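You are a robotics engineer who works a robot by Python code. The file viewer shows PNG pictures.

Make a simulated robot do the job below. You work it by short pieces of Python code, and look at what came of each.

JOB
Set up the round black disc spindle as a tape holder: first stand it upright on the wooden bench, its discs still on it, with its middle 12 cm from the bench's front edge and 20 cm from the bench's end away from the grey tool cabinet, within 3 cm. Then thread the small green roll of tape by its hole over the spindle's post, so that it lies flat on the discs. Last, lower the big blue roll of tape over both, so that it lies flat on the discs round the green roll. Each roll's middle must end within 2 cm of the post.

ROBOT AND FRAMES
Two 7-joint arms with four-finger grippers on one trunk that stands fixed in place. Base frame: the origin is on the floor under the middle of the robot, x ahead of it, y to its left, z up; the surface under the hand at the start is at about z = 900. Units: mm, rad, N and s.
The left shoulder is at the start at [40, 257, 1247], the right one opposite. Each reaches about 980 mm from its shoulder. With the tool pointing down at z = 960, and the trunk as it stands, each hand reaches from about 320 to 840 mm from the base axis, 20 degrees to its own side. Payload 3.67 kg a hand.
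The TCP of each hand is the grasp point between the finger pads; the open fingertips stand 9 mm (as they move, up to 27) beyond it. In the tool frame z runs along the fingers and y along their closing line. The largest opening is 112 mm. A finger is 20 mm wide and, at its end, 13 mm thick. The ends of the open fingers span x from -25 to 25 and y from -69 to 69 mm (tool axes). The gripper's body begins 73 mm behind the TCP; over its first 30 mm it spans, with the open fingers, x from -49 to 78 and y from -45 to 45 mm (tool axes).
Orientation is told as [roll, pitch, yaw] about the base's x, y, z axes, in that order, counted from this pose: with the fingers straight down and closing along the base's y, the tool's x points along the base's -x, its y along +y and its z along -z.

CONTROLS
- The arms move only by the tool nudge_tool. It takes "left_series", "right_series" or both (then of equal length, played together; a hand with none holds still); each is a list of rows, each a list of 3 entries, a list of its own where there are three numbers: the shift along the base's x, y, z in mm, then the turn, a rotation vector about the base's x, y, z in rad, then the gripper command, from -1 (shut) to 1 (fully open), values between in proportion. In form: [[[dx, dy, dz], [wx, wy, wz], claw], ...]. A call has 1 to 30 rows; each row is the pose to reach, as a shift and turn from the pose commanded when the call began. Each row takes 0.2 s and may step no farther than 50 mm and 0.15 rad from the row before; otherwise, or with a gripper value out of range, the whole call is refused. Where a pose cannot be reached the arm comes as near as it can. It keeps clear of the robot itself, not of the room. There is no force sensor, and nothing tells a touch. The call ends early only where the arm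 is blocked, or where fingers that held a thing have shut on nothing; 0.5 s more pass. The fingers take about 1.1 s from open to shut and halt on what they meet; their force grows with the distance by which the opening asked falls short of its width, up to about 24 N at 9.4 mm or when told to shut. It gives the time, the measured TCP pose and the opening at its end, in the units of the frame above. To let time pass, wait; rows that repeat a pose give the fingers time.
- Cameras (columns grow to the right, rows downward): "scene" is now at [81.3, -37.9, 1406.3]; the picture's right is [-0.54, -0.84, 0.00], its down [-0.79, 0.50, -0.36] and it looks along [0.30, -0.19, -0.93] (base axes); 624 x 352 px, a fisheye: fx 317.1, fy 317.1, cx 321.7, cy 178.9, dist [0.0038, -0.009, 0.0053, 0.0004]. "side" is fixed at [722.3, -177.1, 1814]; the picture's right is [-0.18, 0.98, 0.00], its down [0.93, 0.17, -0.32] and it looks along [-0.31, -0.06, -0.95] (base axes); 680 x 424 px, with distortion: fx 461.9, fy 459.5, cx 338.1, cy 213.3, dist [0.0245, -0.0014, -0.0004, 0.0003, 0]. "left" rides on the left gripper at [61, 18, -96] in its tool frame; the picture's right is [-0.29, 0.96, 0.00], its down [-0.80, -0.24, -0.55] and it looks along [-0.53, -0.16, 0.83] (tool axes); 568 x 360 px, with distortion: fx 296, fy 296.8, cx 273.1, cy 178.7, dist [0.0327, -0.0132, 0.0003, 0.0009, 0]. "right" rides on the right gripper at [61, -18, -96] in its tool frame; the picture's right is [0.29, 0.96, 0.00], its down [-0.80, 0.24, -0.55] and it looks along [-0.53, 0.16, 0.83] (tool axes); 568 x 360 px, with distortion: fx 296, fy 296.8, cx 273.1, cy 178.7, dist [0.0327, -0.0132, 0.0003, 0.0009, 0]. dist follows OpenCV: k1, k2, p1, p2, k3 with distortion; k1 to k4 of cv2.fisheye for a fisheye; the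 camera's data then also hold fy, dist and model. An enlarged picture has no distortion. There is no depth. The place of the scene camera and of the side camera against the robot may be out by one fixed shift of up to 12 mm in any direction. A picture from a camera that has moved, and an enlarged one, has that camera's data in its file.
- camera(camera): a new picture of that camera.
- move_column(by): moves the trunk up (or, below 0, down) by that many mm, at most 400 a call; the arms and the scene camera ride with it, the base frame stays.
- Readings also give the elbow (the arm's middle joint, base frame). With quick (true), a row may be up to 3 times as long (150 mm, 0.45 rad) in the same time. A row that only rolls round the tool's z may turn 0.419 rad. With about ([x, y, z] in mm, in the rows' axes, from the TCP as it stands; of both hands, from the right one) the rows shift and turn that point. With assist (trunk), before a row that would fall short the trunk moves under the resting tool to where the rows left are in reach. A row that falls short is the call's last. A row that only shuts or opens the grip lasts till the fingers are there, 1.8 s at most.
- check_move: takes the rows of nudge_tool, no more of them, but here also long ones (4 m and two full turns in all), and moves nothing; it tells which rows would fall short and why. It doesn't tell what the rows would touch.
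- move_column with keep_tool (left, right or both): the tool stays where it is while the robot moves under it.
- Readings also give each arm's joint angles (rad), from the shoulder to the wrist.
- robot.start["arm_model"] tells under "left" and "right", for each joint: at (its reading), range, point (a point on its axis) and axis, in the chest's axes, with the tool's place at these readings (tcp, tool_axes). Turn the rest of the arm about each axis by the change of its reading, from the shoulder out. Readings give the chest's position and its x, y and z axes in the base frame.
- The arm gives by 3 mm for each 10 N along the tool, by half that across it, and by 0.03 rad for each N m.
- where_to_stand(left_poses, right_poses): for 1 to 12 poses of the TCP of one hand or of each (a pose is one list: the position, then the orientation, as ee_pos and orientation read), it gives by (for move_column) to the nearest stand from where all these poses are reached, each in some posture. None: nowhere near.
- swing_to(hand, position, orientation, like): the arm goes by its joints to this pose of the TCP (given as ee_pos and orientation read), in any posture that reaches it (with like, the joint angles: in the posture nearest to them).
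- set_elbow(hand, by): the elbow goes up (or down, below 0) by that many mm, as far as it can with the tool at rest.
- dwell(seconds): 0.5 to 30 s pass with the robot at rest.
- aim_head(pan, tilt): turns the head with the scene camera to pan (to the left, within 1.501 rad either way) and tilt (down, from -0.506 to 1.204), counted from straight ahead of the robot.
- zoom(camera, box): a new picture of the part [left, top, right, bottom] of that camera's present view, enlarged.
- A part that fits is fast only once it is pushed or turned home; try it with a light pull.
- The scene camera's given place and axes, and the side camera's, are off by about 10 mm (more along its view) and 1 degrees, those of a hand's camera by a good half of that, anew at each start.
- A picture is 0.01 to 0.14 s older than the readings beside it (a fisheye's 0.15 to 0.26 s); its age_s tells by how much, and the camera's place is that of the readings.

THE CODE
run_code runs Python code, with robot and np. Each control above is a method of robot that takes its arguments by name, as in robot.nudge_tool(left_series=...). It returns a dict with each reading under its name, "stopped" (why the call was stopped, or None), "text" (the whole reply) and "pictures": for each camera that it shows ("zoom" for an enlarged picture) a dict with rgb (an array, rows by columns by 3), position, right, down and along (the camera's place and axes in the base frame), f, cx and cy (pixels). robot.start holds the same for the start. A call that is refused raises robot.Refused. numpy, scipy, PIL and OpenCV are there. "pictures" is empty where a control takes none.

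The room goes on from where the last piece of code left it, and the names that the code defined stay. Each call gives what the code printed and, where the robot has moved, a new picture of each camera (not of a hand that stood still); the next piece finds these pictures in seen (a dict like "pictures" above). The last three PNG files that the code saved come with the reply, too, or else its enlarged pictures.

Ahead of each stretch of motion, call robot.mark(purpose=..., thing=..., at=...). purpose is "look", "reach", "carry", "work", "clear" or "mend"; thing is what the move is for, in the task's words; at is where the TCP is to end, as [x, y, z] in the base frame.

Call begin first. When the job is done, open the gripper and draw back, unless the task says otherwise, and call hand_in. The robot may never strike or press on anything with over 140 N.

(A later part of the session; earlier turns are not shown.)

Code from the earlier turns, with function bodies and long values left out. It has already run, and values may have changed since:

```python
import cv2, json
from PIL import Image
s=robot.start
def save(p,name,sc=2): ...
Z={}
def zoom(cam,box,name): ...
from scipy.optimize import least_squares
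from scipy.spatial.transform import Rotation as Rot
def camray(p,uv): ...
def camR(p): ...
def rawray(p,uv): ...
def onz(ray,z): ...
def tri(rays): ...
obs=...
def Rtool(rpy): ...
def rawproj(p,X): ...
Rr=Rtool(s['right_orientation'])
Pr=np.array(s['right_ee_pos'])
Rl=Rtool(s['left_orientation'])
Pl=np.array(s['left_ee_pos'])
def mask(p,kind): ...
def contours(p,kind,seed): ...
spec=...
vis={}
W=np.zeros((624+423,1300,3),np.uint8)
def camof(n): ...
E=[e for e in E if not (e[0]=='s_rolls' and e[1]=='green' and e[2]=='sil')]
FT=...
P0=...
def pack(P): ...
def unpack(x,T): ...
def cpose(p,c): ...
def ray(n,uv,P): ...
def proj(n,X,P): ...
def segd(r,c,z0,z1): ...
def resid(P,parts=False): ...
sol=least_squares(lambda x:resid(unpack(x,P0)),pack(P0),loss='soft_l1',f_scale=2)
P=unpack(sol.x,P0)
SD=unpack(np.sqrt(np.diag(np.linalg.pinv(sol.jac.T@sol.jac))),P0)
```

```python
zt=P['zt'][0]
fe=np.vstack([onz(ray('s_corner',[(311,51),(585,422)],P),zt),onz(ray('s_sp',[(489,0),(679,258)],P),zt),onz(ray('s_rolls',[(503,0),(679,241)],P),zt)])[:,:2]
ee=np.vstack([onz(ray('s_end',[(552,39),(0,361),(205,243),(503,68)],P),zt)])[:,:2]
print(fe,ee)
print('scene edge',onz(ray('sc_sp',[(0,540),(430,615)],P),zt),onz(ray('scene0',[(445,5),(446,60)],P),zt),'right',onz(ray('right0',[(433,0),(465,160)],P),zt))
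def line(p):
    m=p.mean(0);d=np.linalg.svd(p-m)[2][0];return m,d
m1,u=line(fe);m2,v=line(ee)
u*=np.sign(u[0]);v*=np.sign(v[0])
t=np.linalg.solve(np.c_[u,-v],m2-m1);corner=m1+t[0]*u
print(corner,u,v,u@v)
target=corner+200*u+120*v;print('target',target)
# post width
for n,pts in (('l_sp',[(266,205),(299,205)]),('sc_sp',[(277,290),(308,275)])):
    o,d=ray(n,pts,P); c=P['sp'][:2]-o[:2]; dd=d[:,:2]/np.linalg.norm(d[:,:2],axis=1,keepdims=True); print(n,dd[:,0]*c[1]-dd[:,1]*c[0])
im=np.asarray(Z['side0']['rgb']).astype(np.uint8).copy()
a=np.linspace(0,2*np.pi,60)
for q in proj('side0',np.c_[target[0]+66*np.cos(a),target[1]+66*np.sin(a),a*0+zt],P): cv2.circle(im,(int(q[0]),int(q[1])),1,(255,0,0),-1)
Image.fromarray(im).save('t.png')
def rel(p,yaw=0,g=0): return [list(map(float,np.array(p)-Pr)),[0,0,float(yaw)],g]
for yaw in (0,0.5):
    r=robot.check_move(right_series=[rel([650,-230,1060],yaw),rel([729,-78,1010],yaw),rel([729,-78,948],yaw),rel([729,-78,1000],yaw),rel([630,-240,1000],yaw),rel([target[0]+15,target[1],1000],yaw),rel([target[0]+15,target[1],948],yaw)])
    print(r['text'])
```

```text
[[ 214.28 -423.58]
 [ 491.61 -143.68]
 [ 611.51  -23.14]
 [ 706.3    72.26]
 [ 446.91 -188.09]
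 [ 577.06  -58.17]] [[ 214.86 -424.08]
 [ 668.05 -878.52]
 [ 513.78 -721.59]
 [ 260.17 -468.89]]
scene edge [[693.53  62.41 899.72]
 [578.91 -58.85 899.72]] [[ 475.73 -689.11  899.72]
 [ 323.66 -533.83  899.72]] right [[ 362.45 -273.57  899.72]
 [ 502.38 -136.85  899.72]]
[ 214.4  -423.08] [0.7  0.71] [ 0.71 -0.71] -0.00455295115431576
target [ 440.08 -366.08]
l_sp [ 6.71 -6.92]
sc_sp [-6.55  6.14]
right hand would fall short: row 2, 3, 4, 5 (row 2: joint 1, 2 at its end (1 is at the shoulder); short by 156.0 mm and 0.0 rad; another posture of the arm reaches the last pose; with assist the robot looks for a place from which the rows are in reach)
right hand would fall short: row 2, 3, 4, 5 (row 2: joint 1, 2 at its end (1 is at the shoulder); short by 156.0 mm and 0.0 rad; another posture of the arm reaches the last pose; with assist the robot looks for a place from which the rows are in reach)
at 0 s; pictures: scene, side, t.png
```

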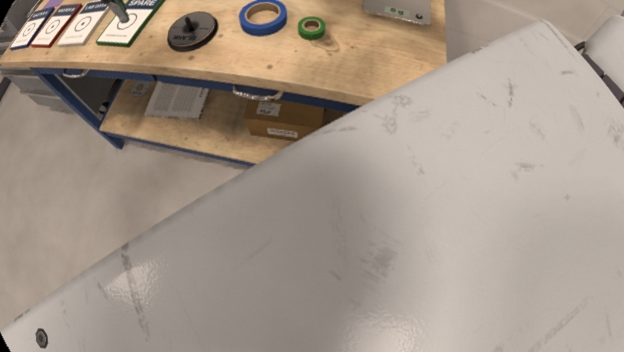

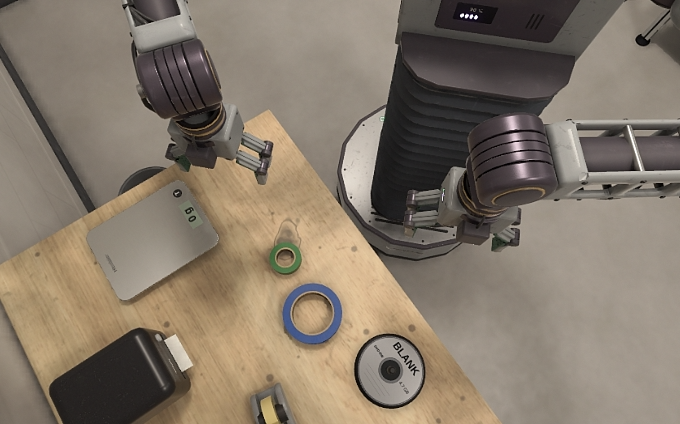

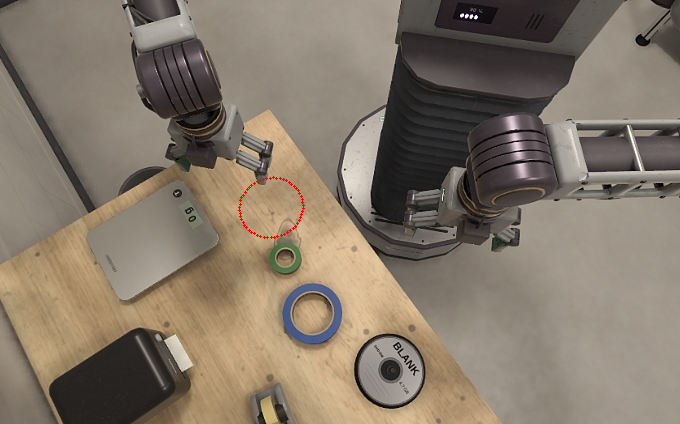

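```python
AM=s['arm_model'];CP=np.array(s['chest position']);CA=np.array(s['chest axes']).T
def fk(h,q):
    m=AM[h];R=np.eye(3);t=np.zeros(3);pts=[]
    for i in range(7):
        p=np.array(m['point'][i]);a=np.array(m['axis'][i]);a=a/np.linalg.norm(a)
        pts.append(CP+CA@(R@p+t))
        Ri=Rot.from_rotvec(a*(q[i]-m['at'][i])).as_matrix()
        t=t+R@(p-Ri@p);R=R@Ri
    return CP+CA@(R@np.array(m['tcp'])+t),CA@R@np.array(m['tool_axes']).T,np.array(pts)
def ik(h,p,R,q0,ez=None):
    rg=np.array(AM[h]['range'])
    def f(q):
        a,b,pts=fk(h,q)
        return np.r_[a-p,300*Rot.from_matrix(b@R.T).as_rotvec(),0.5*(q-q0),0 if ez is None else 0.2*(pts[3][2]-ez)]
    r=least_squares(f,np.clip(q0,rg[:,0]+1e-3,rg[:,1]-1e-3),bounds=(rg[:,0],rg[:,1]));return r.x,np.linalg.norm(r.fun[:6])
qr=np.array(s['right_joint angles']);ql=np.array(s['left_joint angles'])
print(fk('right',qr));print(fk('left',ql)[2])
for ez in (1150,1220,1290,1350):
    q,e=ik('right',np.array([729,-78,1020.]),Rtool([0,0,0.48]),np.array([1.2,.5,1.2,1.3,1.5,-1.5,1.]),ez)
    print(ez,q,round(e,1),fk('right',q)[2][3])
    print('  path',[fk('right',qr+(q-qr)*t)[0].round().tolist() for t in (.2,.4,.6,.8)])
def rell(p,yaw=0,g=0): return [list(map(float,np.array(p)-Pl)),[0,0,float(yaw)],g]
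for yaw in (0,-0.5):
    L=[rell([650,-70,1060],yaw),rell([729,-78,1010],yaw),rell([729,-78,948],yaw),rell([729,-78,1000],yaw),rell([630,-240,1000],yaw),rell([target[0]+15,target[1],1000],yaw),rell([target[0]+15,target[1],948],yaw)]
    print(robot.check_move(left_series=L)['text'])
    print(robot.check_move(left_series=L,right_series=[rel([420,-620,1140])]*7)['text'])
print(robot.where_to_stand(right_poses=[[729,-78,948,0,0,.48],[455,-366,948,0,0,.48],[543,-312,930,0,0,.48]])['text'])
```

```text
(array([ 447.73, -401.1 , 1141.47]), array([[-1.,  0.,  0.],
       [ 0.,  1., -0.],
       [-0., -0., -1.]]), array([[  40.61, -180.3 , 1248.14],
       [  40.61, -255.8 , 1248.1 ],
       [  45.28, -353.05, 1288.58],
       [  87.99, -577.16, 1386.13],
       [ 213.9 , -537.88, 1387.23],
       [ 447.2 , -400.88, 1362.98],
       [ 447.31, -400.89, 1307.98]]))
[[  40.6   181.8  1248.09]
 [  40.6   257.3  1248.12]
 [ 137.55  289.62 1274.21]
 [ 372.76  334.49 1339.5 ]
 [ 434.16  220.3  1363.78]
 [ 500.88  -40.81 1397.99]
 [ 501.05  -40.84 1342.99]]
1150 [ 1.22  0.05 -0.74  0.85  0.74 -1.86  0.04] 0.0 [ 379.64 -252.03 1149.96]
  path [[497.0, -513.0, 1116.0], [553.0, -530.0, 1028.0], [634.0, -431.0, 954.0], [704.0, -259.0, 950.0]]
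1220 [ 1.47  0.19 -1.37  0.85  1.38 -1.64  0.16] 0.0 [ 390.59 -291.85 1219.88]
  path [[486.0, -492.0, 1094.0], [544.0, -471.0, 1002.0], [621.0, -350.0, 941.0], [684.0, -197.0, 948.0]]
1290 [ 1.72  0.17 -1.93  0.85  1.91 -1.42  0.15] 0.0 [ 389.79 -286.16 1289.79]
  path [[479.0, -469.0, 1074.0], [538.0, -406.0, 977.0], [603.0, -259.0, 926.0], [655.0, -130.0, 934.0]]
1350 [ 1.94  0.01 -2.52  0.85  2.52 -1.23  0.  ] 0.0 [ 378.3  -239.55 1349.53]
  path [[469.0, -434.0, 1048.0], [520.0, -315.0, 950.0], [556.0, -142.0, 905.0], [602.0, -57.0, 899.0]]
left hand would fall short: row 2, 3, 4, 5, 6, 7 (row 2: the arm is stretched; short by 13.0 mm and 0.0 rad; no clear posture reaches the last pose from here; it does with the tool turned by [-0.524, 0.0, 0.0] rad about the base axes; with assist the robot looks for a place from which the rows are in reach)
left hand would fall short: row 2, 3, 4, 5, 6, 7 (row 2: the arm is stretched; short by 12.0 mm and 0.0 rad; no clear posture reaches the last pose from here; it does with the tool turned by [-0.524, 0.0, 0.0] rad about the base axes; with assist the robot looks for a place from which the rows are in reach)
left hand would fall short: row 2, 3, 4, 5, 6, 7 (row 2: joint 7 at its end (1 is at the shoulder); short by 16.0 mm and 0.0 rad; no clear posture reaches the last pose from here; it does with the tool turned by [-0.244, -0.454, 0.0] rad about the base axes; with assist the robot looks for a place from which the rows are in reach)
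left hand would fall short: row 2, 3, 4, 5, 6, 7 (row 2: joint 7 at its end (1 is at the shoulder); short by 16.0 mm and 0.0 rad; no clear posture reaches the last pose from here; it does with the tool turned by [-0.244, -0.454, 0.0] rad about the base axes; with assist the robot looks for a place from which the rows are in reach)
by: 0.0
at 0 s; pictures: scene, side
```

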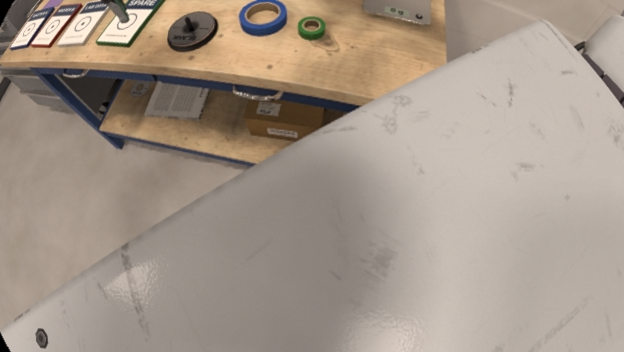

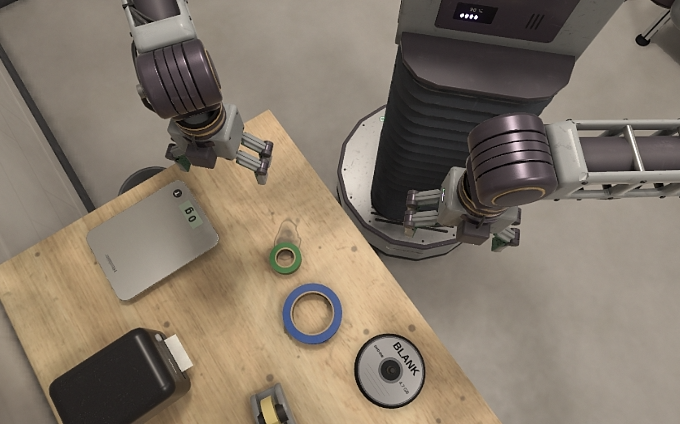

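```python
w=onz(ray('side0',[(3,45),(94,208)],P),0)[:,:2];print('wall u',(w-corner)@u)
print('printer',onz(ray('side0',[(140,329),(192,365),(172,392)],P),1000))
print('dispenser',onz(ray('side0',[(251,396),(280,384)],P),950))
YAW=0.48
gp=P['sp'][:2]+15*np.array([np.cos(YAW),np.sin(YAW)])
for zz in (1030,1060):
  for ez in (1170,1200,1230,1260):
    q,e=ik('right',np.r_[gp,zz],Rtool([0,0,YAW]),np.array([1.4,.2,-1.2,.9,1.3,-1.6,.1]),ez)
    pa=[fk('right',qr+(q-qr)*t) for t in np.linspace(0,1,21)]
    print(zz,ez,q,'minz',round(min(a[0][2] for a in pa)),'tilt',round(max(np.arccos(-a[1][2,2]) for a in pa),2),[a[0].round().tolist() for a in pa[4:20:4]])
LA=[[-10,130,0],[0,0,0],1]
for via in ([[460,-400,1000]],[[520,-340,1000]],[[450,-380,1020],[600,-240,1010]],[[440,-400,990]],[[560,-280,1100]]):
    rows=[rel(p,0.1*(i+1)) for i,p in enumerate(via)]+[rel(np.r_[gp,1010],YAW)]
    print(via,robot.check_move(right_series=rows,left_series=[LA]*len(rows))['text'])
```

```text
wall u [-1499.52  -540.68]
printer [[ 725.8  -514.36 1000.  ]
 [ 766.4  -411.89 1000.  ]
 [ 812.33 -431.96 1000.  ]]
dispenser [[ 800.13 -312.25  950.  ]
 [ 772.28 -267.35  950.  ]]
code11:11: RuntimeWarning: invalid value encountered in arccos
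  print(zz,ez,q,'minz',round(min(a[0][2] for a in pa)),'tilt',round(max(np.arccos(-a[1][2,2]) for a in pa),2),[a[0].round().tolist() for a in pa[4:20:4]])
1030 1170 [ 1.29  0.09 -0.9   0.85  0.92 -1.83  0.09] minz 947 tilt nan [[494.0, -507.0, 1111.0], [551.0, -514.0, 1023.0], [632.0, -408.0, 955.0], [700.0, -238.0, 958.0]]
1030 1200 [ 1.4   0.15 -1.17  0.85  1.19 -1.73  0.15] minz 945 tilt nan [[489.0, -498.0, 1102.0], [547.0, -489.0, 1012.0], [627.0, -373.0, 950.0], [692.0, -212.0, 958.0]]
1030 1230 [ 1.5   0.18 -1.41  0.85  1.43 -1.64  0.18] minz 942 tilt nan [[486.0, -490.0, 1094.0], [545.0, -465.0, 1002.0], [621.0, -339.0, 945.0], [683.0, -186.0, 955.0]]
1030 1260 [ 1.61  0.19 -1.65  0.85  1.65 -1.54  0.18] minz 937 tilt nan [[483.0, -480.0, 1085.0], [542.0, -439.0, 992.0], [615.0, -303.0, 940.0], [672.0, -159.0, 951.0]]
1060 1170 [ 1.28  0.03 -0.74  0.84  0.76 -1.91  0.05] minz 967 tilt nan [[497.0, -513.0, 1121.0], [555.0, -528.0, 1038.0], [639.0, -426.0, 973.0], [709.0, -252.0, 981.0]]
1060 1200 [ 1.39  0.12 -1.03  0.84  1.08 -1.81  0.13] minz 965 tilt nan [[491.0, -503.0, 1111.0], [550.0, -500.0, 1026.0], [632.0, -389.0, 969.0], [699.0, -224.0, 982.0]]
1060 1230 [ 1.49  0.17 -1.29  0.84  1.33 -1.72  0.17] minz 962 tilt nan [[487.0, -494.0, 1102.0], [547.0, -476.0, 1016.0], [627.0, -355.0, 964.0], [691.0, -199.0, 980.0]]
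1060 1260 [ 1.6   0.19 -1.53  0.84  1.56 -1.63  0.18] minz 957 tilt nan [[484.0, -485.0, 1094.0], [545.0, -451.0, 1006.0], [621.0, -320.0, 959.0], [681.0, -172.0, 977.0]]
[[460, -400, 1000]] right hand would fall short: row 2 (row 2: joint 1, 2 at its end (1 is at the shoulder); short by 157.0 mm and 0.14 rad; another posture of the arm reaches the last pose; with assist the robot looks for a place from which the rows are in reach)
[[520, -340, 1000]] right hand would fall short: row 2 (row 2: joint 1, 2 at its end (1 is at the shoulder); short by 157.0 mm and 0.175 rad; another posture of the arm reaches the last pose; with assist the robot looks for a place from which the rows are in reach)
[[450, -380, 1020], [600, -240, 1010]] right hand would fall short: row 3 (row 3: joint 1, 2 at its end (1 is at the shoulder); short by 155.0 mm and 0.209 rad; another posture of the arm reaches the last pose; with assist the robot looks for a place from which the rows are in reach)
[[440, -400, 990]] right hand would fall short: row 2 (row 2: joint 1, 2 at its end (1 is at the shoulder); short by 157.0 mm and 0.14 rad; another posture of the arm reaches the last pose; with assist the robot looks for a place from which the rows are in reach)
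[[560, -280, 1100]] right hand would fall short: row 2 (row 2: joint 1, 2 at its end (1 is at the shoulder); short by 149.0 mm and 0.192 rad; another posture of the arm reaches the last pose; with assist the robot looks for a place from which the rows are in reach)
at 0 s; pictures: scene, side
```

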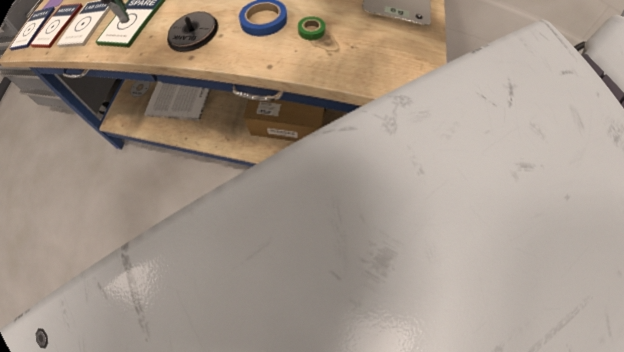

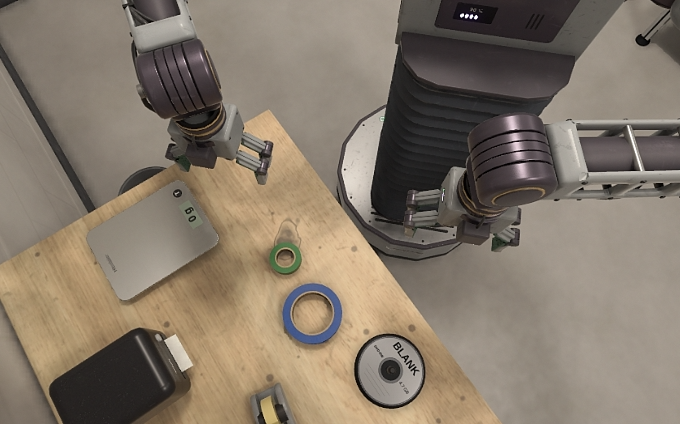

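```python
qs={}
for fr in (0.15,0.3,0.45,0.6):
  p=Pr+(np.r_[gp,1050]-Pr)*fr
  for ez in (1110,1150,1200,1240):
    q,e=ik('right',p,Rtool([0,0,YAW*fr]),np.array([0.9,.8,-.6,1.6,1.3,-1.7,.4]),ez)
    pa=[fk('right',qr+(q-qr)*t) for t in np.linspace(0,1,21)]
    X=np.array([a[0] for a in pa]);d=(p-Pr)/np.linalg.norm(p-Pr)
    dev=np.linalg.norm(np.cross(X-Pr,d),axis=1).max()
    print(fr,p.round(),ez,q,round(e,1),'minz',round(X[:,2].min()),'dev',round(dev),'len',round(np.linalg.norm(np.diff(X,axis=0),axis=1).sum()),round(np.linalg.norm(p-Pr)),'tilt',round(max(np.arccos(min(1,-a[1][2,2])) for a in pa),2),X[10].round())
```

```text
0.15 [ 493. -355. 1125.] 1110 [ 0.97  1.13 -0.63  1.97  1.48 -2.01  0.63] 3.8 minz 1107 dev 38 len 178 66 tilt 0.09 [ 441. -446. 1115.]
0.15 [ 493. -355. 1125.] 1150 [ 0.99  1.13 -0.65  1.96  1.49 -2.01  0.63] 1.6 minz 1108 dev 37 len 179 66 tilt 0.09 [ 441. -447. 1115.]
0.15 [ 493. -355. 1125.] 1200 [ 1.11  1.18 -0.8   1.96  1.54 -1.95  0.64] 0.0 minz 1108 dev 37 len 181 66 tilt 0.11 [ 441. -446. 1115.]
0.15 [ 493. -355. 1125.] 1240 [ 1.42  1.25 -1.16  1.96  1.63 -1.84  0.64] 0.0 minz 1105 dev 38 len 188 66 tilt 0.15 [ 440. -445. 1112.]
0.3 [ 534. -305. 1112.] 1110 [ 1.08  0.96 -0.77  1.86  1.4  -2.01  0.61] 3.2 minz 1085 dev 58 len 259 133 tilt 0.14 [ 459. -444. 1096.]
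0.3 [ 534. -305. 1112.] 1150 [ 1.09  0.96 -0.78  1.86  1.41 -2.01  0.61] 1.0 minz 1085 dev 58 len 259 133 tilt 0.14 [ 459. -444. 1096.]
0.3 [ 534. -305. 1112.] 1200 [ 1.25  1.03 -0.98  1.86  1.49 -1.92  0.62] 0.0 minz 1086 dev 56 len 257 133 tilt 0.17 [ 459. -441. 1095.]
0.3 [ 534. -305. 1112.] 1240 [ 1.48  1.08 -1.26  1.86  1.59 -1.8   0.63] 0.0 minz 1084 dev 55 len 256 133 tilt 0.21 [ 460. -434. 1093.]
0.45 [ 576. -254. 1099.] 1110 [ 1.13  0.78 -0.83  1.73  1.3  -2.01  0.55] 2.6 minz 1061 dev 81 len 345 199 tilt 0.19 [ 480. -444. 1076.]
0.45 [ 576. -254. 1099.] 1150 [ 1.15  0.78 -0.85  1.72  1.31 -2.01  0.56] 0.5 minz 1062 dev 81 len 346 199 tilt 0.19 [ 480. -444. 1076.]
0.45 [ 576. -254. 1099.] 1200 [ 1.32  0.86 -1.08  1.72  1.45 -1.89  0.58] 0.0 minz 1064 dev 77 len 337 199 tilt 0.23 [ 481. -435. 1075.]
0.45 [ 576. -254. 1099.] 1240 [ 1.5   0.91 -1.32  1.72  1.56 -1.77  0.59] 0.0 minz 1064 dev 73 len 331 199 tilt 0.28 [ 483. -424. 1073.]
0.6 [ 617. -204. 1085.] 1110 [ 1.16  0.6  -0.85  1.56  1.19 -2.01  0.46] 2.1 minz 1037 dev 109 len 441 265 tilt 0.23 [ 504. -448. 1055.]
0.6 [ 617. -204. 1085.] 1150 [ 1.17  0.6  -0.87  1.55  1.2  -2.    0.47] 0.0 minz 1038 dev 108 len 441 265 tilt 0.24 [ 504. -447. 1055.]
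0.6 [ 617. -204. 1085.] 1200 [ 1.36  0.69 -1.14  1.55  1.4  -1.86  0.51] 0.0 minz 1041 dev 100 len 424 265 tilt 0.3 [ 505. -432. 1055.]
0.6 [ 617. -204. 1085.] 1240 [ 1.52  0.73 -1.36  1.55  1.53 -1.74  0.52] 0.0 minz 1041 dev 93 len 413 265 tilt 0.35 [ 507. -417. 1053.]
at 0 s; pictures: none, as the robot has not moved
```

```python
robot.mark(purpose='reach',thing='black disc spindle',at=[float(gp[0]),float(gp[1]),948.])
r=robot.swing_to(hand='right',position=[534,-305,1112],orientation=[0,0,YAW*0.3],like=[1.25,1.03,-0.98,1.86,1.49,-1.92,0.62])
print(r['text'])
cur={'p':np.array([534.,-305,1112]),'R':Rtool([0,0,YAW*0.3]),'g':1.0};last=r
def row(p,R,g): return [list(map(float,np.array(p)-cur['p'])),list(map(float,Rot.from_matrix(R@cur['R'].T).as_rotvec())),float(g)]
RY=Rtool([0,0,YAW]);tp=target+15*np.array([np.cos(YAW),np.sin(YAW)])
rows=[row(p,RY,0) for p in (np.r_[gp,1020],np.r_[gp,948],np.r_[gp,1000],np.r_[tp,1000],np.r_[tp,948],np.r_[tp,1000],np.r_[P['green'][:2],1000],np.r_[P['green'][:2],928])]
print(robot.check_move(right_series=rows,left_series=[LA]*len(rows))['text'])
print(robot.check_move(right_series=rows)['text'])
```

```text
time_s: 6.2
left_ee_pos: [505.4, -43.5, 1171.8]
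left_orientation: [-0.001, 0.003, 0.001]
left_opening: 112.0
left_joint angles: [1.834, 0.312, -1.513, 1.611, -1.316, 1.696, -1.82]
left_elbow: [372.3, 329.2, 1337.9]
right_ee_pos: [532.2, -304.6, 1111.3]
right_orientation: [0.007, 0.002, 0.141]
right_opening: 112.2
right_joint angles: [1.283, 1.045, -1.011, 1.873, 1.524, -1.902, 0.639]
right_elbow: [237.6, -545.1, 1205.0]
trunk travel left (down, up): [-368.0, 145.0]
chest position: [6.6, -1.5, 1246.9]
chest axes: [[1.0, 0.0, -0.0048], [0.0, 1.0, 0.0015], [0.0048, -0.0015, 1.0]]
head pan, tilt: [-0.567, 1.201]
every row is in reach
every row is in reach
at 6 s; pictures: scene, right, side
```

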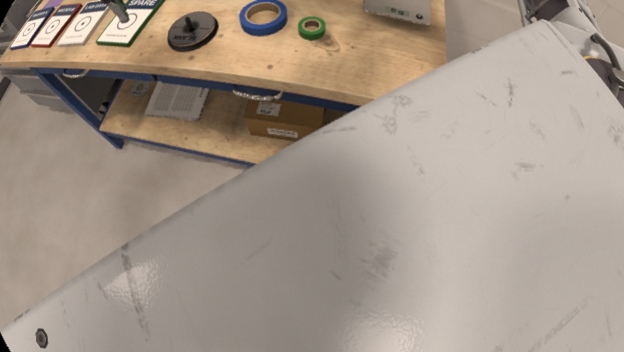

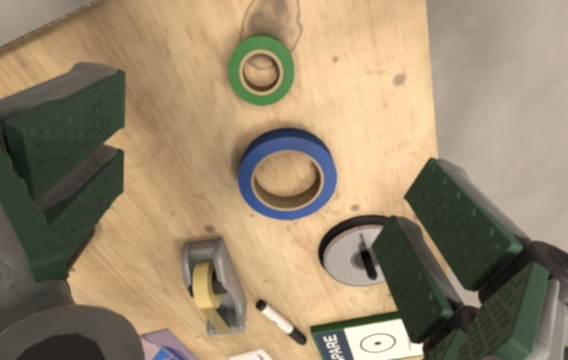

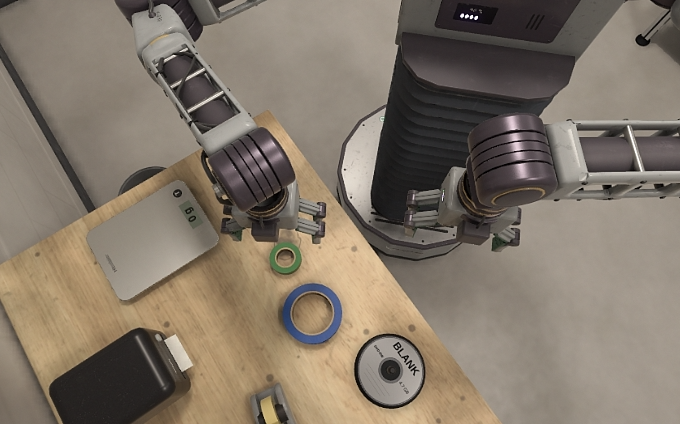

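```python
Z['r1_0']=seen['right']
zoom('right',[210,20,420,230],'r1')
def seed(n,kind,dirn=(1,0)):
    q=P[kind];rr=(q[3]+q[4])/2
    return tuple(proj(n,[q[0]+rr*dirn[0],q[1]+rr*dirn[1],P['zt'][0]+q[2]],P)[0].round().astype(int))
for kind in('blue','green'):
    for t,c in zip(('sil','core'),contours(Z['r1'],kind,seed('r1',kind))): E.append(('r1',kind,t,c))
obs['A'].append(('r1_0',(399.5,79.5)));obs['B'].append(('r1_0',(335,59)));obs['F'].append(('r1_0',(210,228.5)));obs['C'].append(('r1_0',(353,207.5)))
print({k:round(float(np.sqrt((v**2).mean())),2) for k,v in resid(P,True).items() if 'r1' in k or len(k)==1})
def refit():
    global P
    sol=least_squares(lambda x:resid(unpack(x,P0)),pack(P),loss='soft_l1',f_scale=2)
    P=unpack(sol.x,P0);SD=unpack(np.sqrt(np.diag(np.linalg.pinv(sol.jac.T@sol.jac))),P0)
    for k in ('right','zt','blue','green','sp','ft'): print(k,P[k],SD[k])
refit()
for zz in (1020,948):
  for ez in (1160,1200):
    q,e=ik('right',np.r_[gp,zz],RY,np.array([1.4,.2,-1.2,.9,1.3,-1.6,.1]),ez);pts=fk('right',q)[2]
    a,b=pts[4],pts[5];d=(b-a)/np.linalg.norm(b-a)
    print(zz,ez,[round(np.linalg.norm(np.cross(Pl+o-a,d))) for o in ([25,-69,-9],[25,-85,45])])
```

```text
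r1 {'position': array([ 476.1, -332.7, 1208.1]), 'right': array([-0.42,  0.91,  0.01]), 'down': array([0.76, 0.34, 0.55]), 'along': array([ 0.5 ,  0.24, -0.83]), 'f': 508.6, 'cx': 213.0, 'cy': 269.6, 'age_s': 0.077, 'rgb': (357, 568, 3)}
{'A': 0.61, 'B': 0.58, 'C': 1.54, 'D': 0.29, 'E': 0.71, 'F': 0.77, '24r1bluesil': 1.46, '25r1bluecore': 1.26, '26r1greensil': 1.19, '27r1greencore': 1.02}
right [  1.44  -2.11   5.29   4.5  -13.86   9.24] [0.53 0.8  1.54 2.1  2.37 1.96]
zt [899.31] [1.7]
blue [ 641.68 -240.06   24.59   55.75   41.2    38.07] [0.84 0.58 0.22 0.13 0.1  0.18]
green [ 545.07 -312.85   18.83   30.62   20.34   17.2 ] [0.83 0.58 0.27 0.11 0.08 0.16]
sp [717.42 -80.6   16.8   66.12   2.17  49.49] [0.87 0.66 0.36 0.24 1.29 0.74]
ft [55.05  7.26] [0.55 1.21]
1020 1160 [75, 61]
1020 1200 [99, 70]
948 1160 [77, 87]
948 1200 [87, 79]
at 6 s; pictures: r1.png
```

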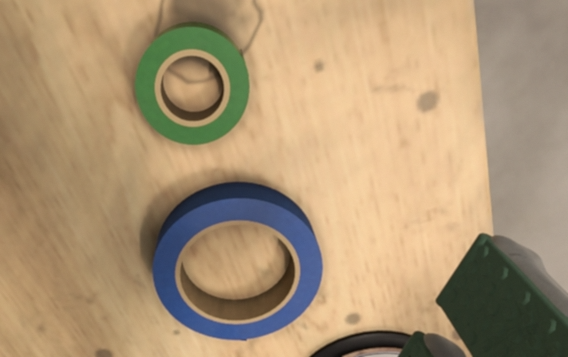

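```python
def vkey(n):
    c=camof(n)
    if c in('side',): return None
    return 'v'+c+str(np.round(Z[n]['position']).astype(int).tolist())
def cpose2(n,P):
    c=P[camof(n)];k=vkey(n)
    if k in P: c=c+P[k]
    return cpose(Z[n],c)
def ray(n,uv,P):
    o,R=cpose2(n,P); return o,camray(Z[n],uv)@R.T
def proj(n,X,P):
    p=Z[n];o,R=cpose2(n,P);c=(np.atleast_2d(X)-o)@R
    K=np.array([[p['f'],0,p['cx']],[0,p.get('fy',p['f']),p['cy']],[0,0,1]])
    if p.get('model')=='fisheye': return cv2.fisheye.projectPoints(c.reshape(-1,1,3),np.zeros(3),np.zeros(3),K,np.array(p['dist']))[0].reshape(-1,2)
    return cv2.projectPoints(c,np.zeros(3),np.zeros(3),K,np.array(p.get('dist',np.zeros(5))))[0].reshape(-1,2)
def addview(n):
    k=vkey(n)
    if k not in P0: P0[k]=np.zeros(6);P[k]=np.zeros(6)
resid0=resid
def resid(P,parts=False):
    r=resid0(P,True)
    for k in P:
        if k[0]=='v': r[k]=P[k]/[.7,.7,.7,2.5,2.5,2.5]
    return r if parts else np.concatenate(list(r.values()))
addview('right0');addview('r1');refit()
gp=P['sp'][:2]+15*np.array([np.cos(YAW),np.sin(YAW)])
from scipy.interpolate import BSpline
def G(mm): return float(np.clip(mm/56-1,-1,1))
def ease(t): return 0.5-0.5*np.cos(np.pi*np.clip(t,0,1))
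def path(pts,n,R=None,g=None,rspan=(0,1),gspan=(0,1)):
    c=np.array([cur['p']]+[np.array(p,float) for p in pts]);k=min(2,len(c)-1)
    kn=np.r_[[0]*k,np.linspace(0,1,len(c)-k+1),[1]*k];X=BSpline(kn,c,k)(np.linspace(0,1,400))
    L=np.r_[0,np.cumsum(np.linalg.norm(np.diff(X,axis=0),axis=1))]
    R=cur['R'] if R is None else R;g=cur['g'] if g is None else g
    w=Rot.from_matrix(R@cur['R'].T).as_rotvec();out=[]
    for i in range(1,n+1):
        t=i/n;p=np.array([np.interp(ease(t)*L[-1],L,X[:,j]) for j in range(3)])
        out.append((p,Rot.from_rotvec(w*ease((t-rspan[0])/(rspan[1]-rspan[0]))).as_matrix()@cur['R'],cur['g']+(g-cur['g'])*np.clip((t-gspan[0])/(gspan[1]-gspan[0]),0,1)))
    return out
def go(seq,left=None):
    global last
    kw={'right_series':[row(*a) for a in seq]}
    if left: kw['left_series']=left
    last=robot.nudge_tool(**kw)
    cur['p'],cur['R'],cur['g']=seq[-1]
    print('stopped',last['stopped'],'cmd',cur['p'],{k:last[k] for k in last if k.startswith('right') or k=='time_s'})
    if last['stopped']: print(last['text'])
    return last
n=14
seq=path([np.r_[gp-[25,25],1050],np.r_[gp,1000]],n,RY,G(44),gspan=(0.2,0.9))
left=[[[0,float(110*ease((i+1)/8)),0],[0,0,0],1] for i in range(n)]
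robot.mark(purpose='reach',thing='black disc spindle',at=[float(gp[0]),float(gp[1]),948.])
go(seq,left);
```

```text
right [ 0.44 -2.09  3.25  5.33 -5.33  2.25] [0.79 0.96 1.56 2.82 3.34 3.09]
zt [899.86] [1.67]
blue [ 639.6  -238.2    24.66   55.86   41.26   38.14] [0.9  0.69 0.22 0.13 0.1  0.18]
green [ 543.5  -312.13   18.71   30.75   20.4    17.25] [0.85 0.64 0.27 0.12 0.08 0.16]
sp [714.28 -77.95  16.86  66.14   2.62  49.76] [1.04 0.82 0.37 0.24 1.32 0.73]
ft [56.19  7.39] [0.54 1.18]
stopped None cmd [ 727.58  -71.03 1000.  ] {'time_s': 10.1, 'right_ee_pos': [727.1, -72.0, 1000.7], 'right_orientation': [0.0, 0.007, 0.474], 'right_opening': 43.9, 'right_joint angles': [1.41, 0.188, -1.292, 0.887, 1.288, -1.662, 0.188], 'right_elbow': [389.1, -290.6, 1199.3], "right joints allow a turn about the tool's z of": [2.793, -3.142]}
at 10 s; pictures: scene, right, left, side
```

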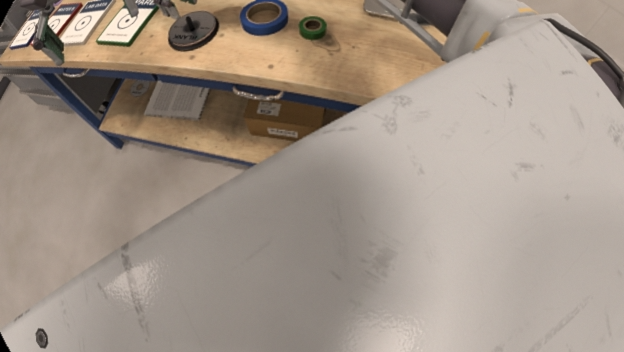

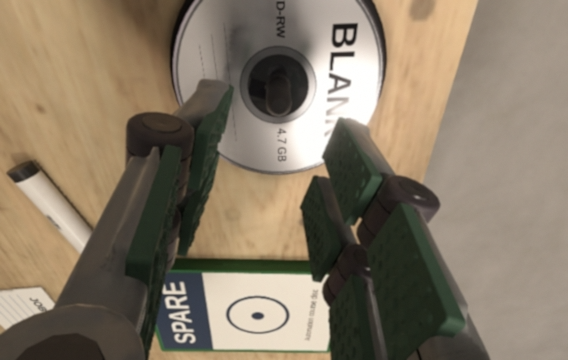

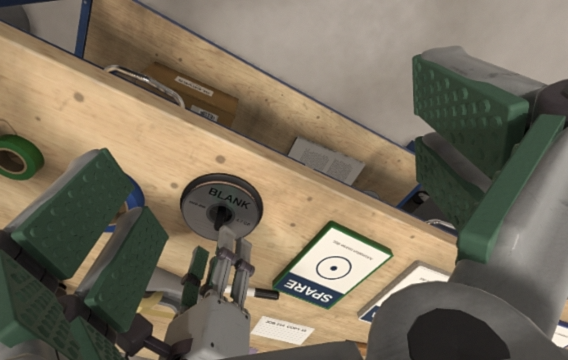

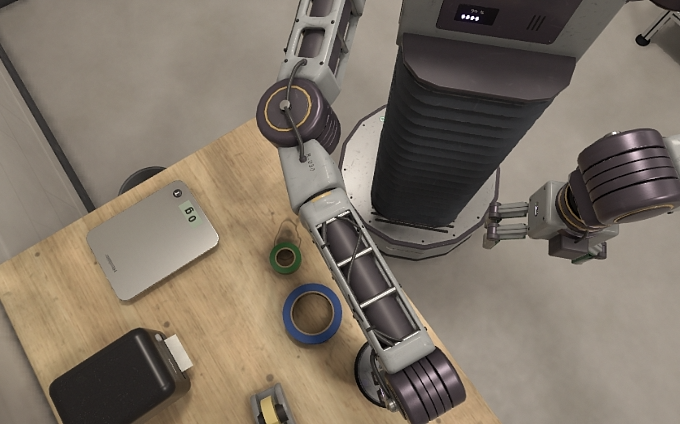

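```python
Z['r2_0']=seen['right'];Z['l2_0']=seen['left']
zoom('right',[160,0,400,220],'r2');zoom('scene',[140,0,230,55],'sc2')
Pm=np.array(last['right_ee_pos']);Rm=Rtool(last['right_orientation'])
def circ(c,r,z,n=40):
    a=np.linspace(0,2*np.pi,n);return np.c_[c[0]+r*np.cos(a),c[1]+r*np.sin(a),a*0+z]
def overlay(n,groups,sc=2):
    im=cv2.resize(np.asarray(Z[n]['rgb']).astype(np.uint8),None,fx=sc,fy=sc,interpolation=cv2.INTER_CUBIC)
    for X,col in zip(groups,[(255,0,0),(0,255,255),(255,255,0),(255,0,255),(255,255,255),(0,255,0)]):
        for q in proj(n,X,P): cv2.circle(im,tuple(int(round((t+.5)*sc-.5)) for t in q),2,col,-1)
    Image.fromarray(im).save(n+'.png')
def tips(Pm,Rm,op,z): return np.array([Pm+Rm@[x,y*op/2,z] for x in(24.5,5.5,-5.5,-24.5) for y in(1,-1)])
zt=P['zt'][0];c=P['sp'][:2]
for n in('r2','sc2'): overlay(n,[circ(c,60,zt+P['sp'][2]),circ(c,4,zt+P['sp'][5],10),tips(Pm,Rm,44,25)])
```

```text
r2 {'position': array([ 682. , -114.7, 1095.6]), 'right': array([-0.69,  0.72,  0.  ]), 'down': array([0.6 , 0.58, 0.55]), 'along': array([ 0.39,  0.38, -0.84]), 'f': 486.0, 'cx': 272.9, 'cy': 289.7, 'age_s': 0.103, 'rgb': (357, 568, 3)}
sc2 {'position': array([  83.3,  -35. , 1405.6]), 'right': array([-0.54, -0.84,  0.  ]), 'down': array([-0.79,  0.5 , -0.36]), 'along': array([ 0.3 , -0.19, -0.93]), 'f': 1467.1, 'cx': 1084.6, 'cy': 1157.3, 'age_s': 0.203, 'rgb': (624, 624, 3)}
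at 10 s; pictures: r2.png, sc2.png
```

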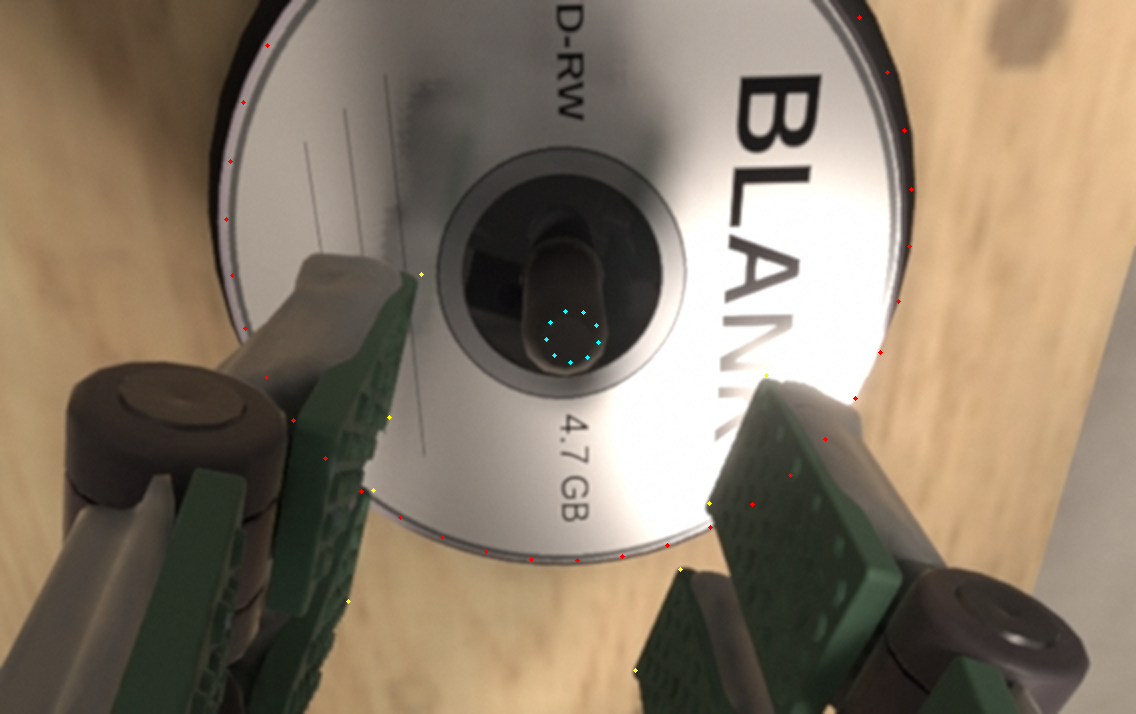

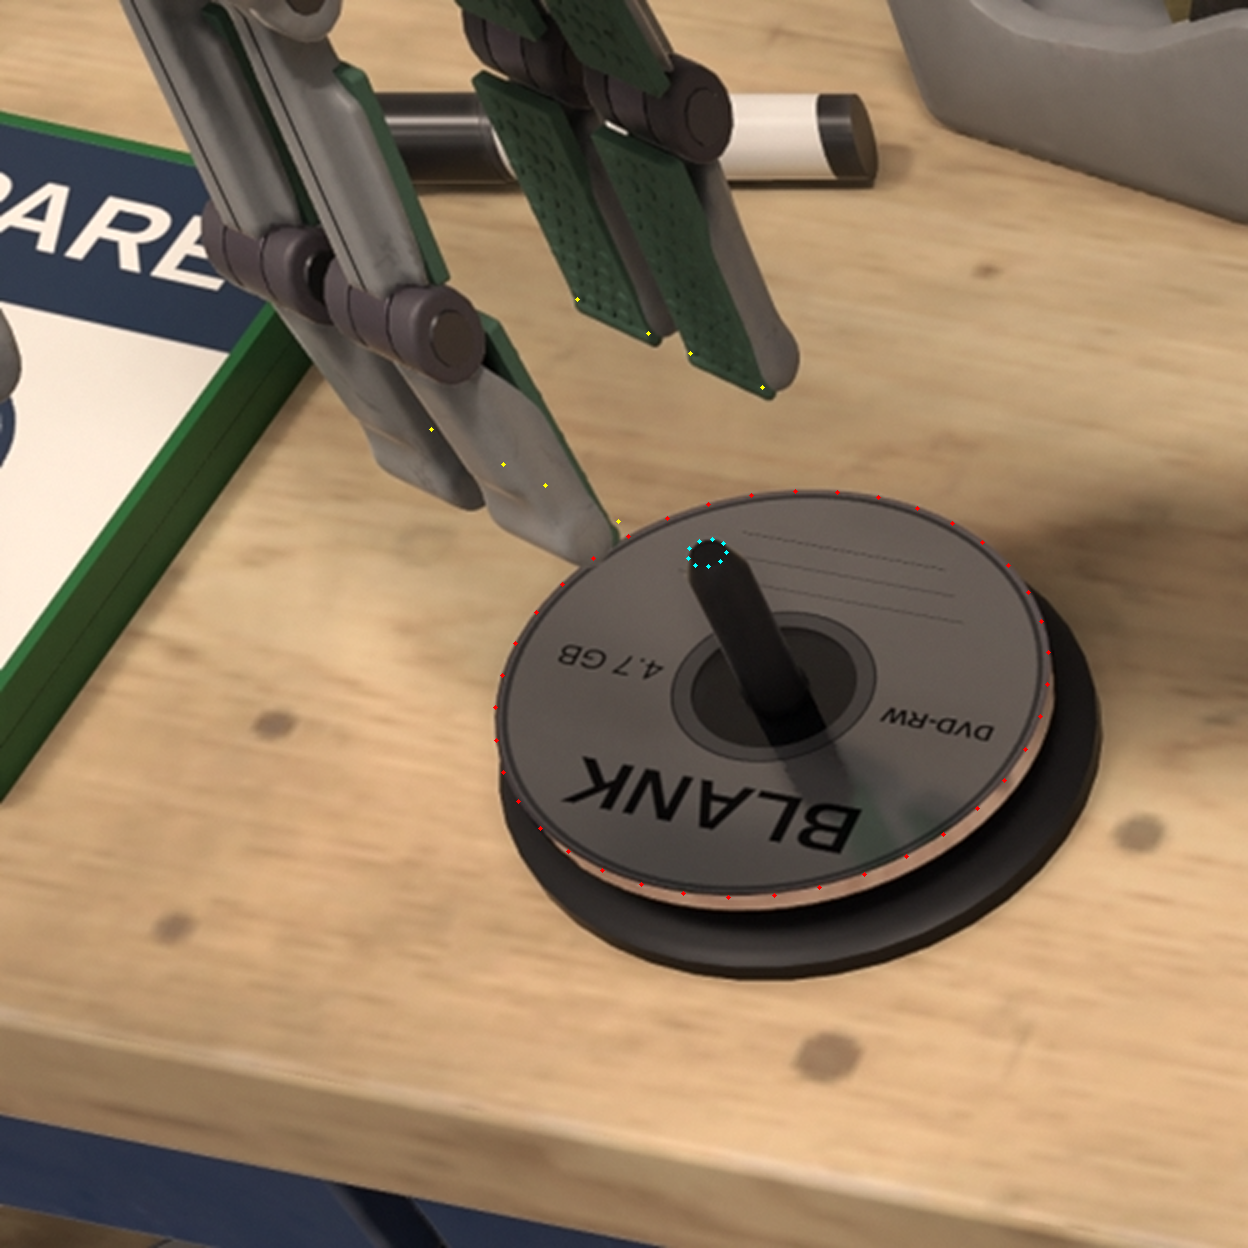

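```python
ZG=950.
pg=np.r_[gp+[0.6,0.3],ZG]
seq=path([pg],6,g=G(30))
seq.append((pg,RY,-1.))
go(seq)
zoom('right',[160,20,440,280],'r3');zoom('scene',[140,0,230,55],'sc3');
```

```text
stopped None cmd [728.18 -70.73 950.  ] {'time_s': 12.3, 'right_ee_pos': [728.9, -70.6, 949.0], 'right_orientation': [0.0, 0.006, 0.483], 'right_opening': 13.2, 'right_joint angles': [1.347, 0.173, -1.302, 0.852, 1.253, -1.593, 0.161], 'right_elbow': [383.1, -287.9, 1177.4], "right joints allow a turn about the tool's z of": [2.793, -3.142]}
r3 {'position': array([ 681.8, -114. , 1045. ]), 'right': array([-0.7 ,  0.71,  0.  ]), 'down': array([0.6 , 0.58, 0.55]), 'along': array([ 0.39,  0.39, -0.84]), 'f': 410.7, 'cx': 247.5, 'cy': 217.8, 'age_s': 0.105, 'rgb': (357, 568, 3)}
sc3 {'position': array([  83.4,  -34.7, 1405.6]), 'right': array([-0.54, -0.84,  0.  ]), 'down': array([-0.79,  0.5 , -0.36]), 'along': array([ 0.3 , -0.2 , -0.93]), 'f': 1467.1, 'cx': 1084.6, 'cy': 1157.3, 'age_s': 0.204, 'rgb': (624, 624, 3)}
at 12 s; pictures: scene, right, side, r3.png, sc3.png
```

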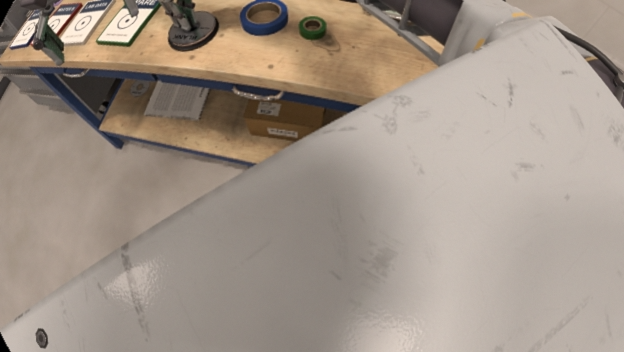

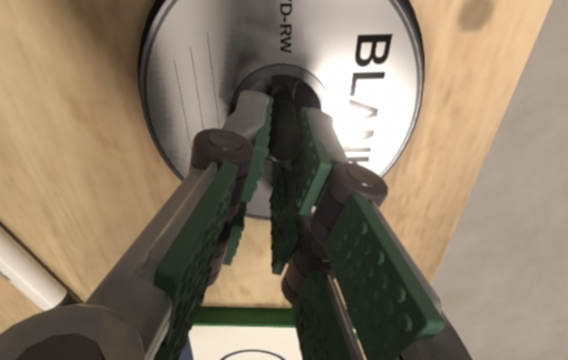

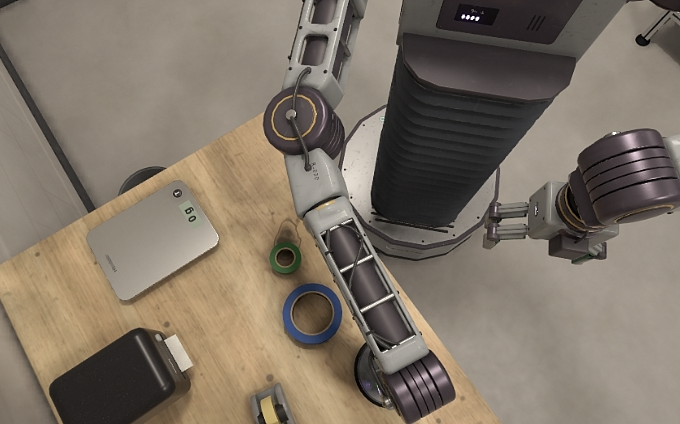

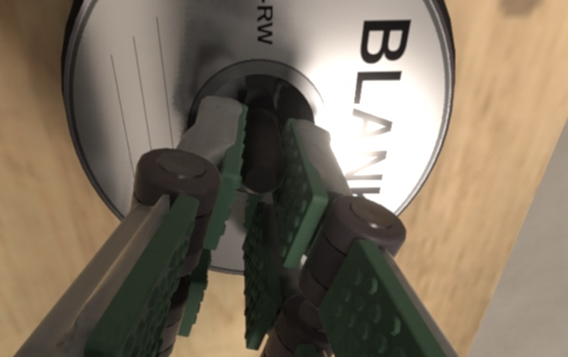

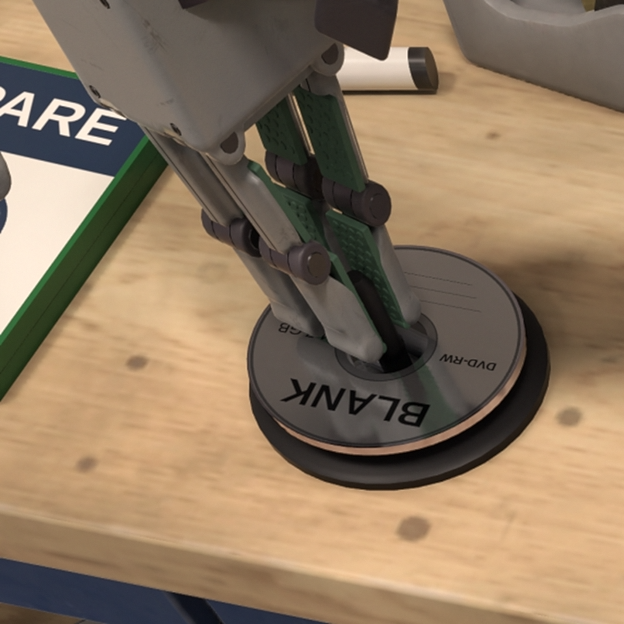

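```python
tp=target+15*np.array([np.cos(YAW),np.sin(YAW)])
d=(tp-pg[:2])/np.linalg.norm(tp-pg[:2])
seq=path([pg+[0,0,58],np.r_[pg[:2]+70*d,ZG+58],np.r_[tp-60*d,ZG+58],np.r_[tp,ZG+58],np.r_[tp,ZG+14]],22)
for p,_,_ in seq:
    c=p[:2]-15*np.array([np.cos(YAW),np.sin(YAW)])
    for k in('blue','green'):
        assert np.linalg.norm(c-P[k][:2])-66-P[k][3]>12 or p[2]-ZG-P[k][2]>15,(k,p)
print(robot.check_move(right_series=[row(*a) for a in seq])['text'])
robot.mark(purpose='carry',thing='black disc spindle',at=[float(tp[0]),float(tp[1]),ZG])
go(seq)
zoom('right',[160,20,440,280],'r4');zoom('scene',[305,0,405,80],'sc4');
```

```text
every row is in reach
stopped None cmd [ 453.38 -359.15  964.  ] {'time_s': 17.6, 'right_ee_pos': [452.5, -359.5, 962.9], 'right_orientation': [0.0, 0.006, 0.485], 'right_opening': 13.2, 'right_joint angles': [1.063, 1.386, -1.182, 2.121, 1.433, -1.525, 0.236], 'right_elbow': [128.6, -597.3, 1214.8], "right joints allow a turn about the tool's z of": [2.618, -3.142]}
r4 {'position': array([ 408.9, -402.3, 1060.3]), 'right': array([-0.7 ,  0.71,  0.  ]), 'down': array([0.6 , 0.58, 0.55]), 'along': array([ 0.39,  0.39, -0.83]), 'f': 410.7, 'cx': 247.5, 'cy': 217.8, 'age_s': 0.108, 'rgb': (357, 568, 3)}
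sc4 {'position': array([  81.4,  -37.1, 1406.2]), 'right': array([-0.54, -0.84,  0.  ]), 'down': array([-0.79,  0.5 , -0.36]), 'along': array([ 0.3 , -0.19, -0.93]), 'f': 1726.5, 'cx': 101.6, 'cy': 1151.4, 'age_s': 0.208, 'rgb': (624, 624, 3)}
at 18 s; pictures: scene, right, side, r4.png, sc4.png
```

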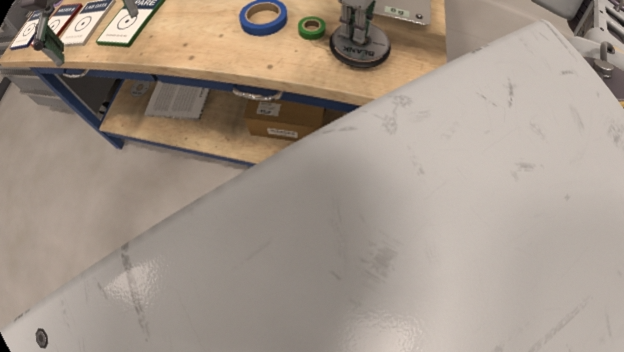

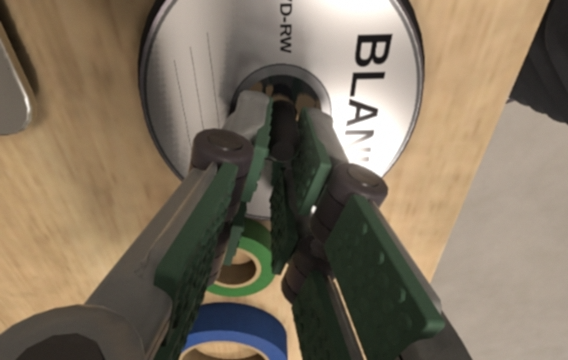

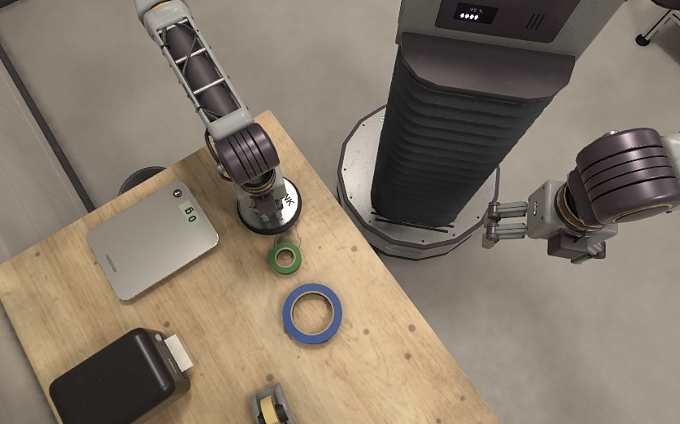

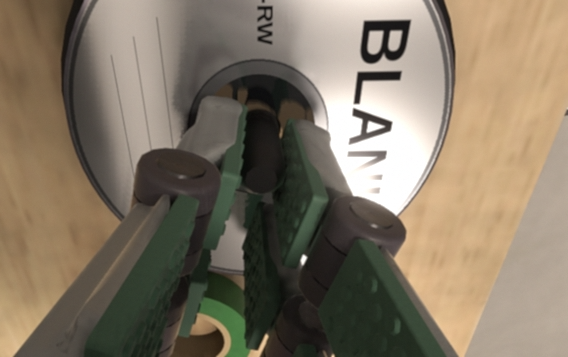

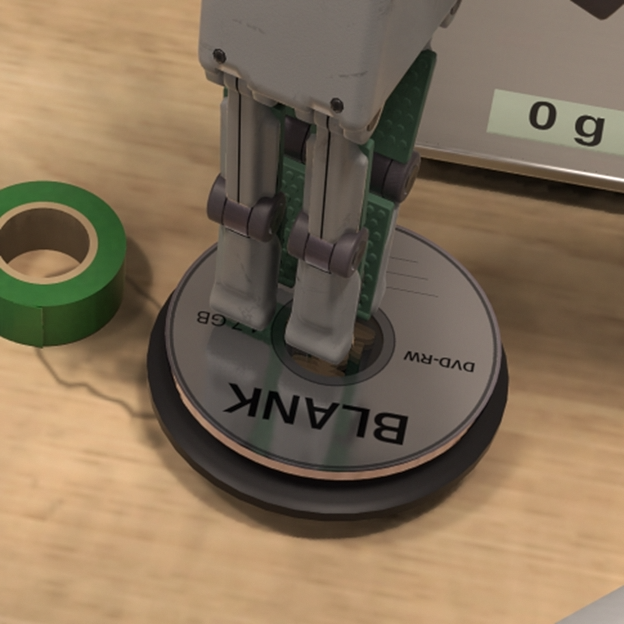

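```python
pt=np.r_[tp+[0.4,0.2],ZG-0.5]
go(path([pt],4))
robot.mark(purpose='clear',thing='black disc spindle',at=[float(pt[0]),float(pt[1]),995.])
go([(pt,RY,G(40))])
zoom('scene',[305,0,405,80],'sc5');zoom('right',[160,20,440,280],'r5')
gg=P['green'][:2].copy()
robot.mark(purpose='reach',thing='small green roll of tape',at=[float(gg[0]),float(gg[1]),929.])
seq=path([pt+[0,0,48],np.r_[gg,ZG+48],np.r_[gg,965]],11,g=G(84),gspan=(0.15,0.8))
go(seq)
zoom('right',[150,0,450,260],'r6');
```

```text
stopped None cmd [ 453.78 -358.95  949.5 ] {'time_s': 18.7, 'right_ee_pos': [454.1, -360.6, 951.7], 'right_orientation': [0.0, 0.003, 0.483], 'right_opening': 13.2, 'right_joint angles': [1.042, 1.381, -1.194, 2.114, 1.412, -1.499, 0.236], 'right_elbow': [131.6, -595.6, 1208.6], "right joints allow a turn about the tool's z of": [2.618, -3.142]}
stopped None cmd [ 453.78 -358.95  949.5 ] {'time_s': 19.5, 'right_ee_pos': [453.0, -359.5, 951.2], 'right_orientation': [0.001, 0.003, 0.483], 'right_opening': 39.9, 'right_joint angles': [1.044, 1.379, -1.192, 2.112, 1.414, -1.501, 0.236], 'right_elbow': [131.6, -595.6, 1208.6], "right joints allow a turn about the tool's z of": [2.618, -3.142]}
sc5 {'position': array([  81.3,  -37. , 1406.2]), 'right': array([-0.54, -0.84,  0.  ]), 'down': array([-0.79,  0.5 , -0.36]), 'along': array([ 0.3 , -0.19, -0.93]), 'f': 1726.5, 'cx': 101.6, 'cy': 1151.4, 'age_s': 0.209, 'rgb': (624, 624, 3)}
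r5 {'position': array([ 408.8, -403.5, 1046.9]), 'right': array([-0.7 ,  0.71,  0.  ]), 'down': array([0.6 , 0.58, 0.55]), 'along': array([ 0.39,  0.39, -0.83]), 'f': 410.7, 'cx': 247.5, 'cy': 217.8, 'age_s': 0.076, 'rgb': (357, 568, 3)}
stopped None cmd [ 543.5  -312.13  965.  ] {'time_s': 22.1, 'right_ee_pos': [544.0, -311.9, 964.5], 'right_orientation': [-0.005, 0.001, 0.477], 'right_opening': 83.6, 'right_joint angles': [1.155, 1.082, -1.215, 1.852, 1.377, -1.609, 0.253], 'right_elbow': [222.0, -552.1, 1180.9], "right joints allow a turn about the tool's z of": [2.793, -3.142]}
r6 {'position': array([ 499.1, -355.7, 1060.1]), 'right': array([-0.7 ,  0.72, -0.  ]), 'down': array([0.6 , 0.58, 0.55]), 'along': array([ 0.4 ,  0.38, -0.83]), 'f': 411.1, 'cx': 247.6, 'cy': 245.0, 'age_s': 0.078, 'rgb': (357, 568, 3)}
at 22 s; pictures: scene, right, side, sc5.png, r5.png, r6.png
```

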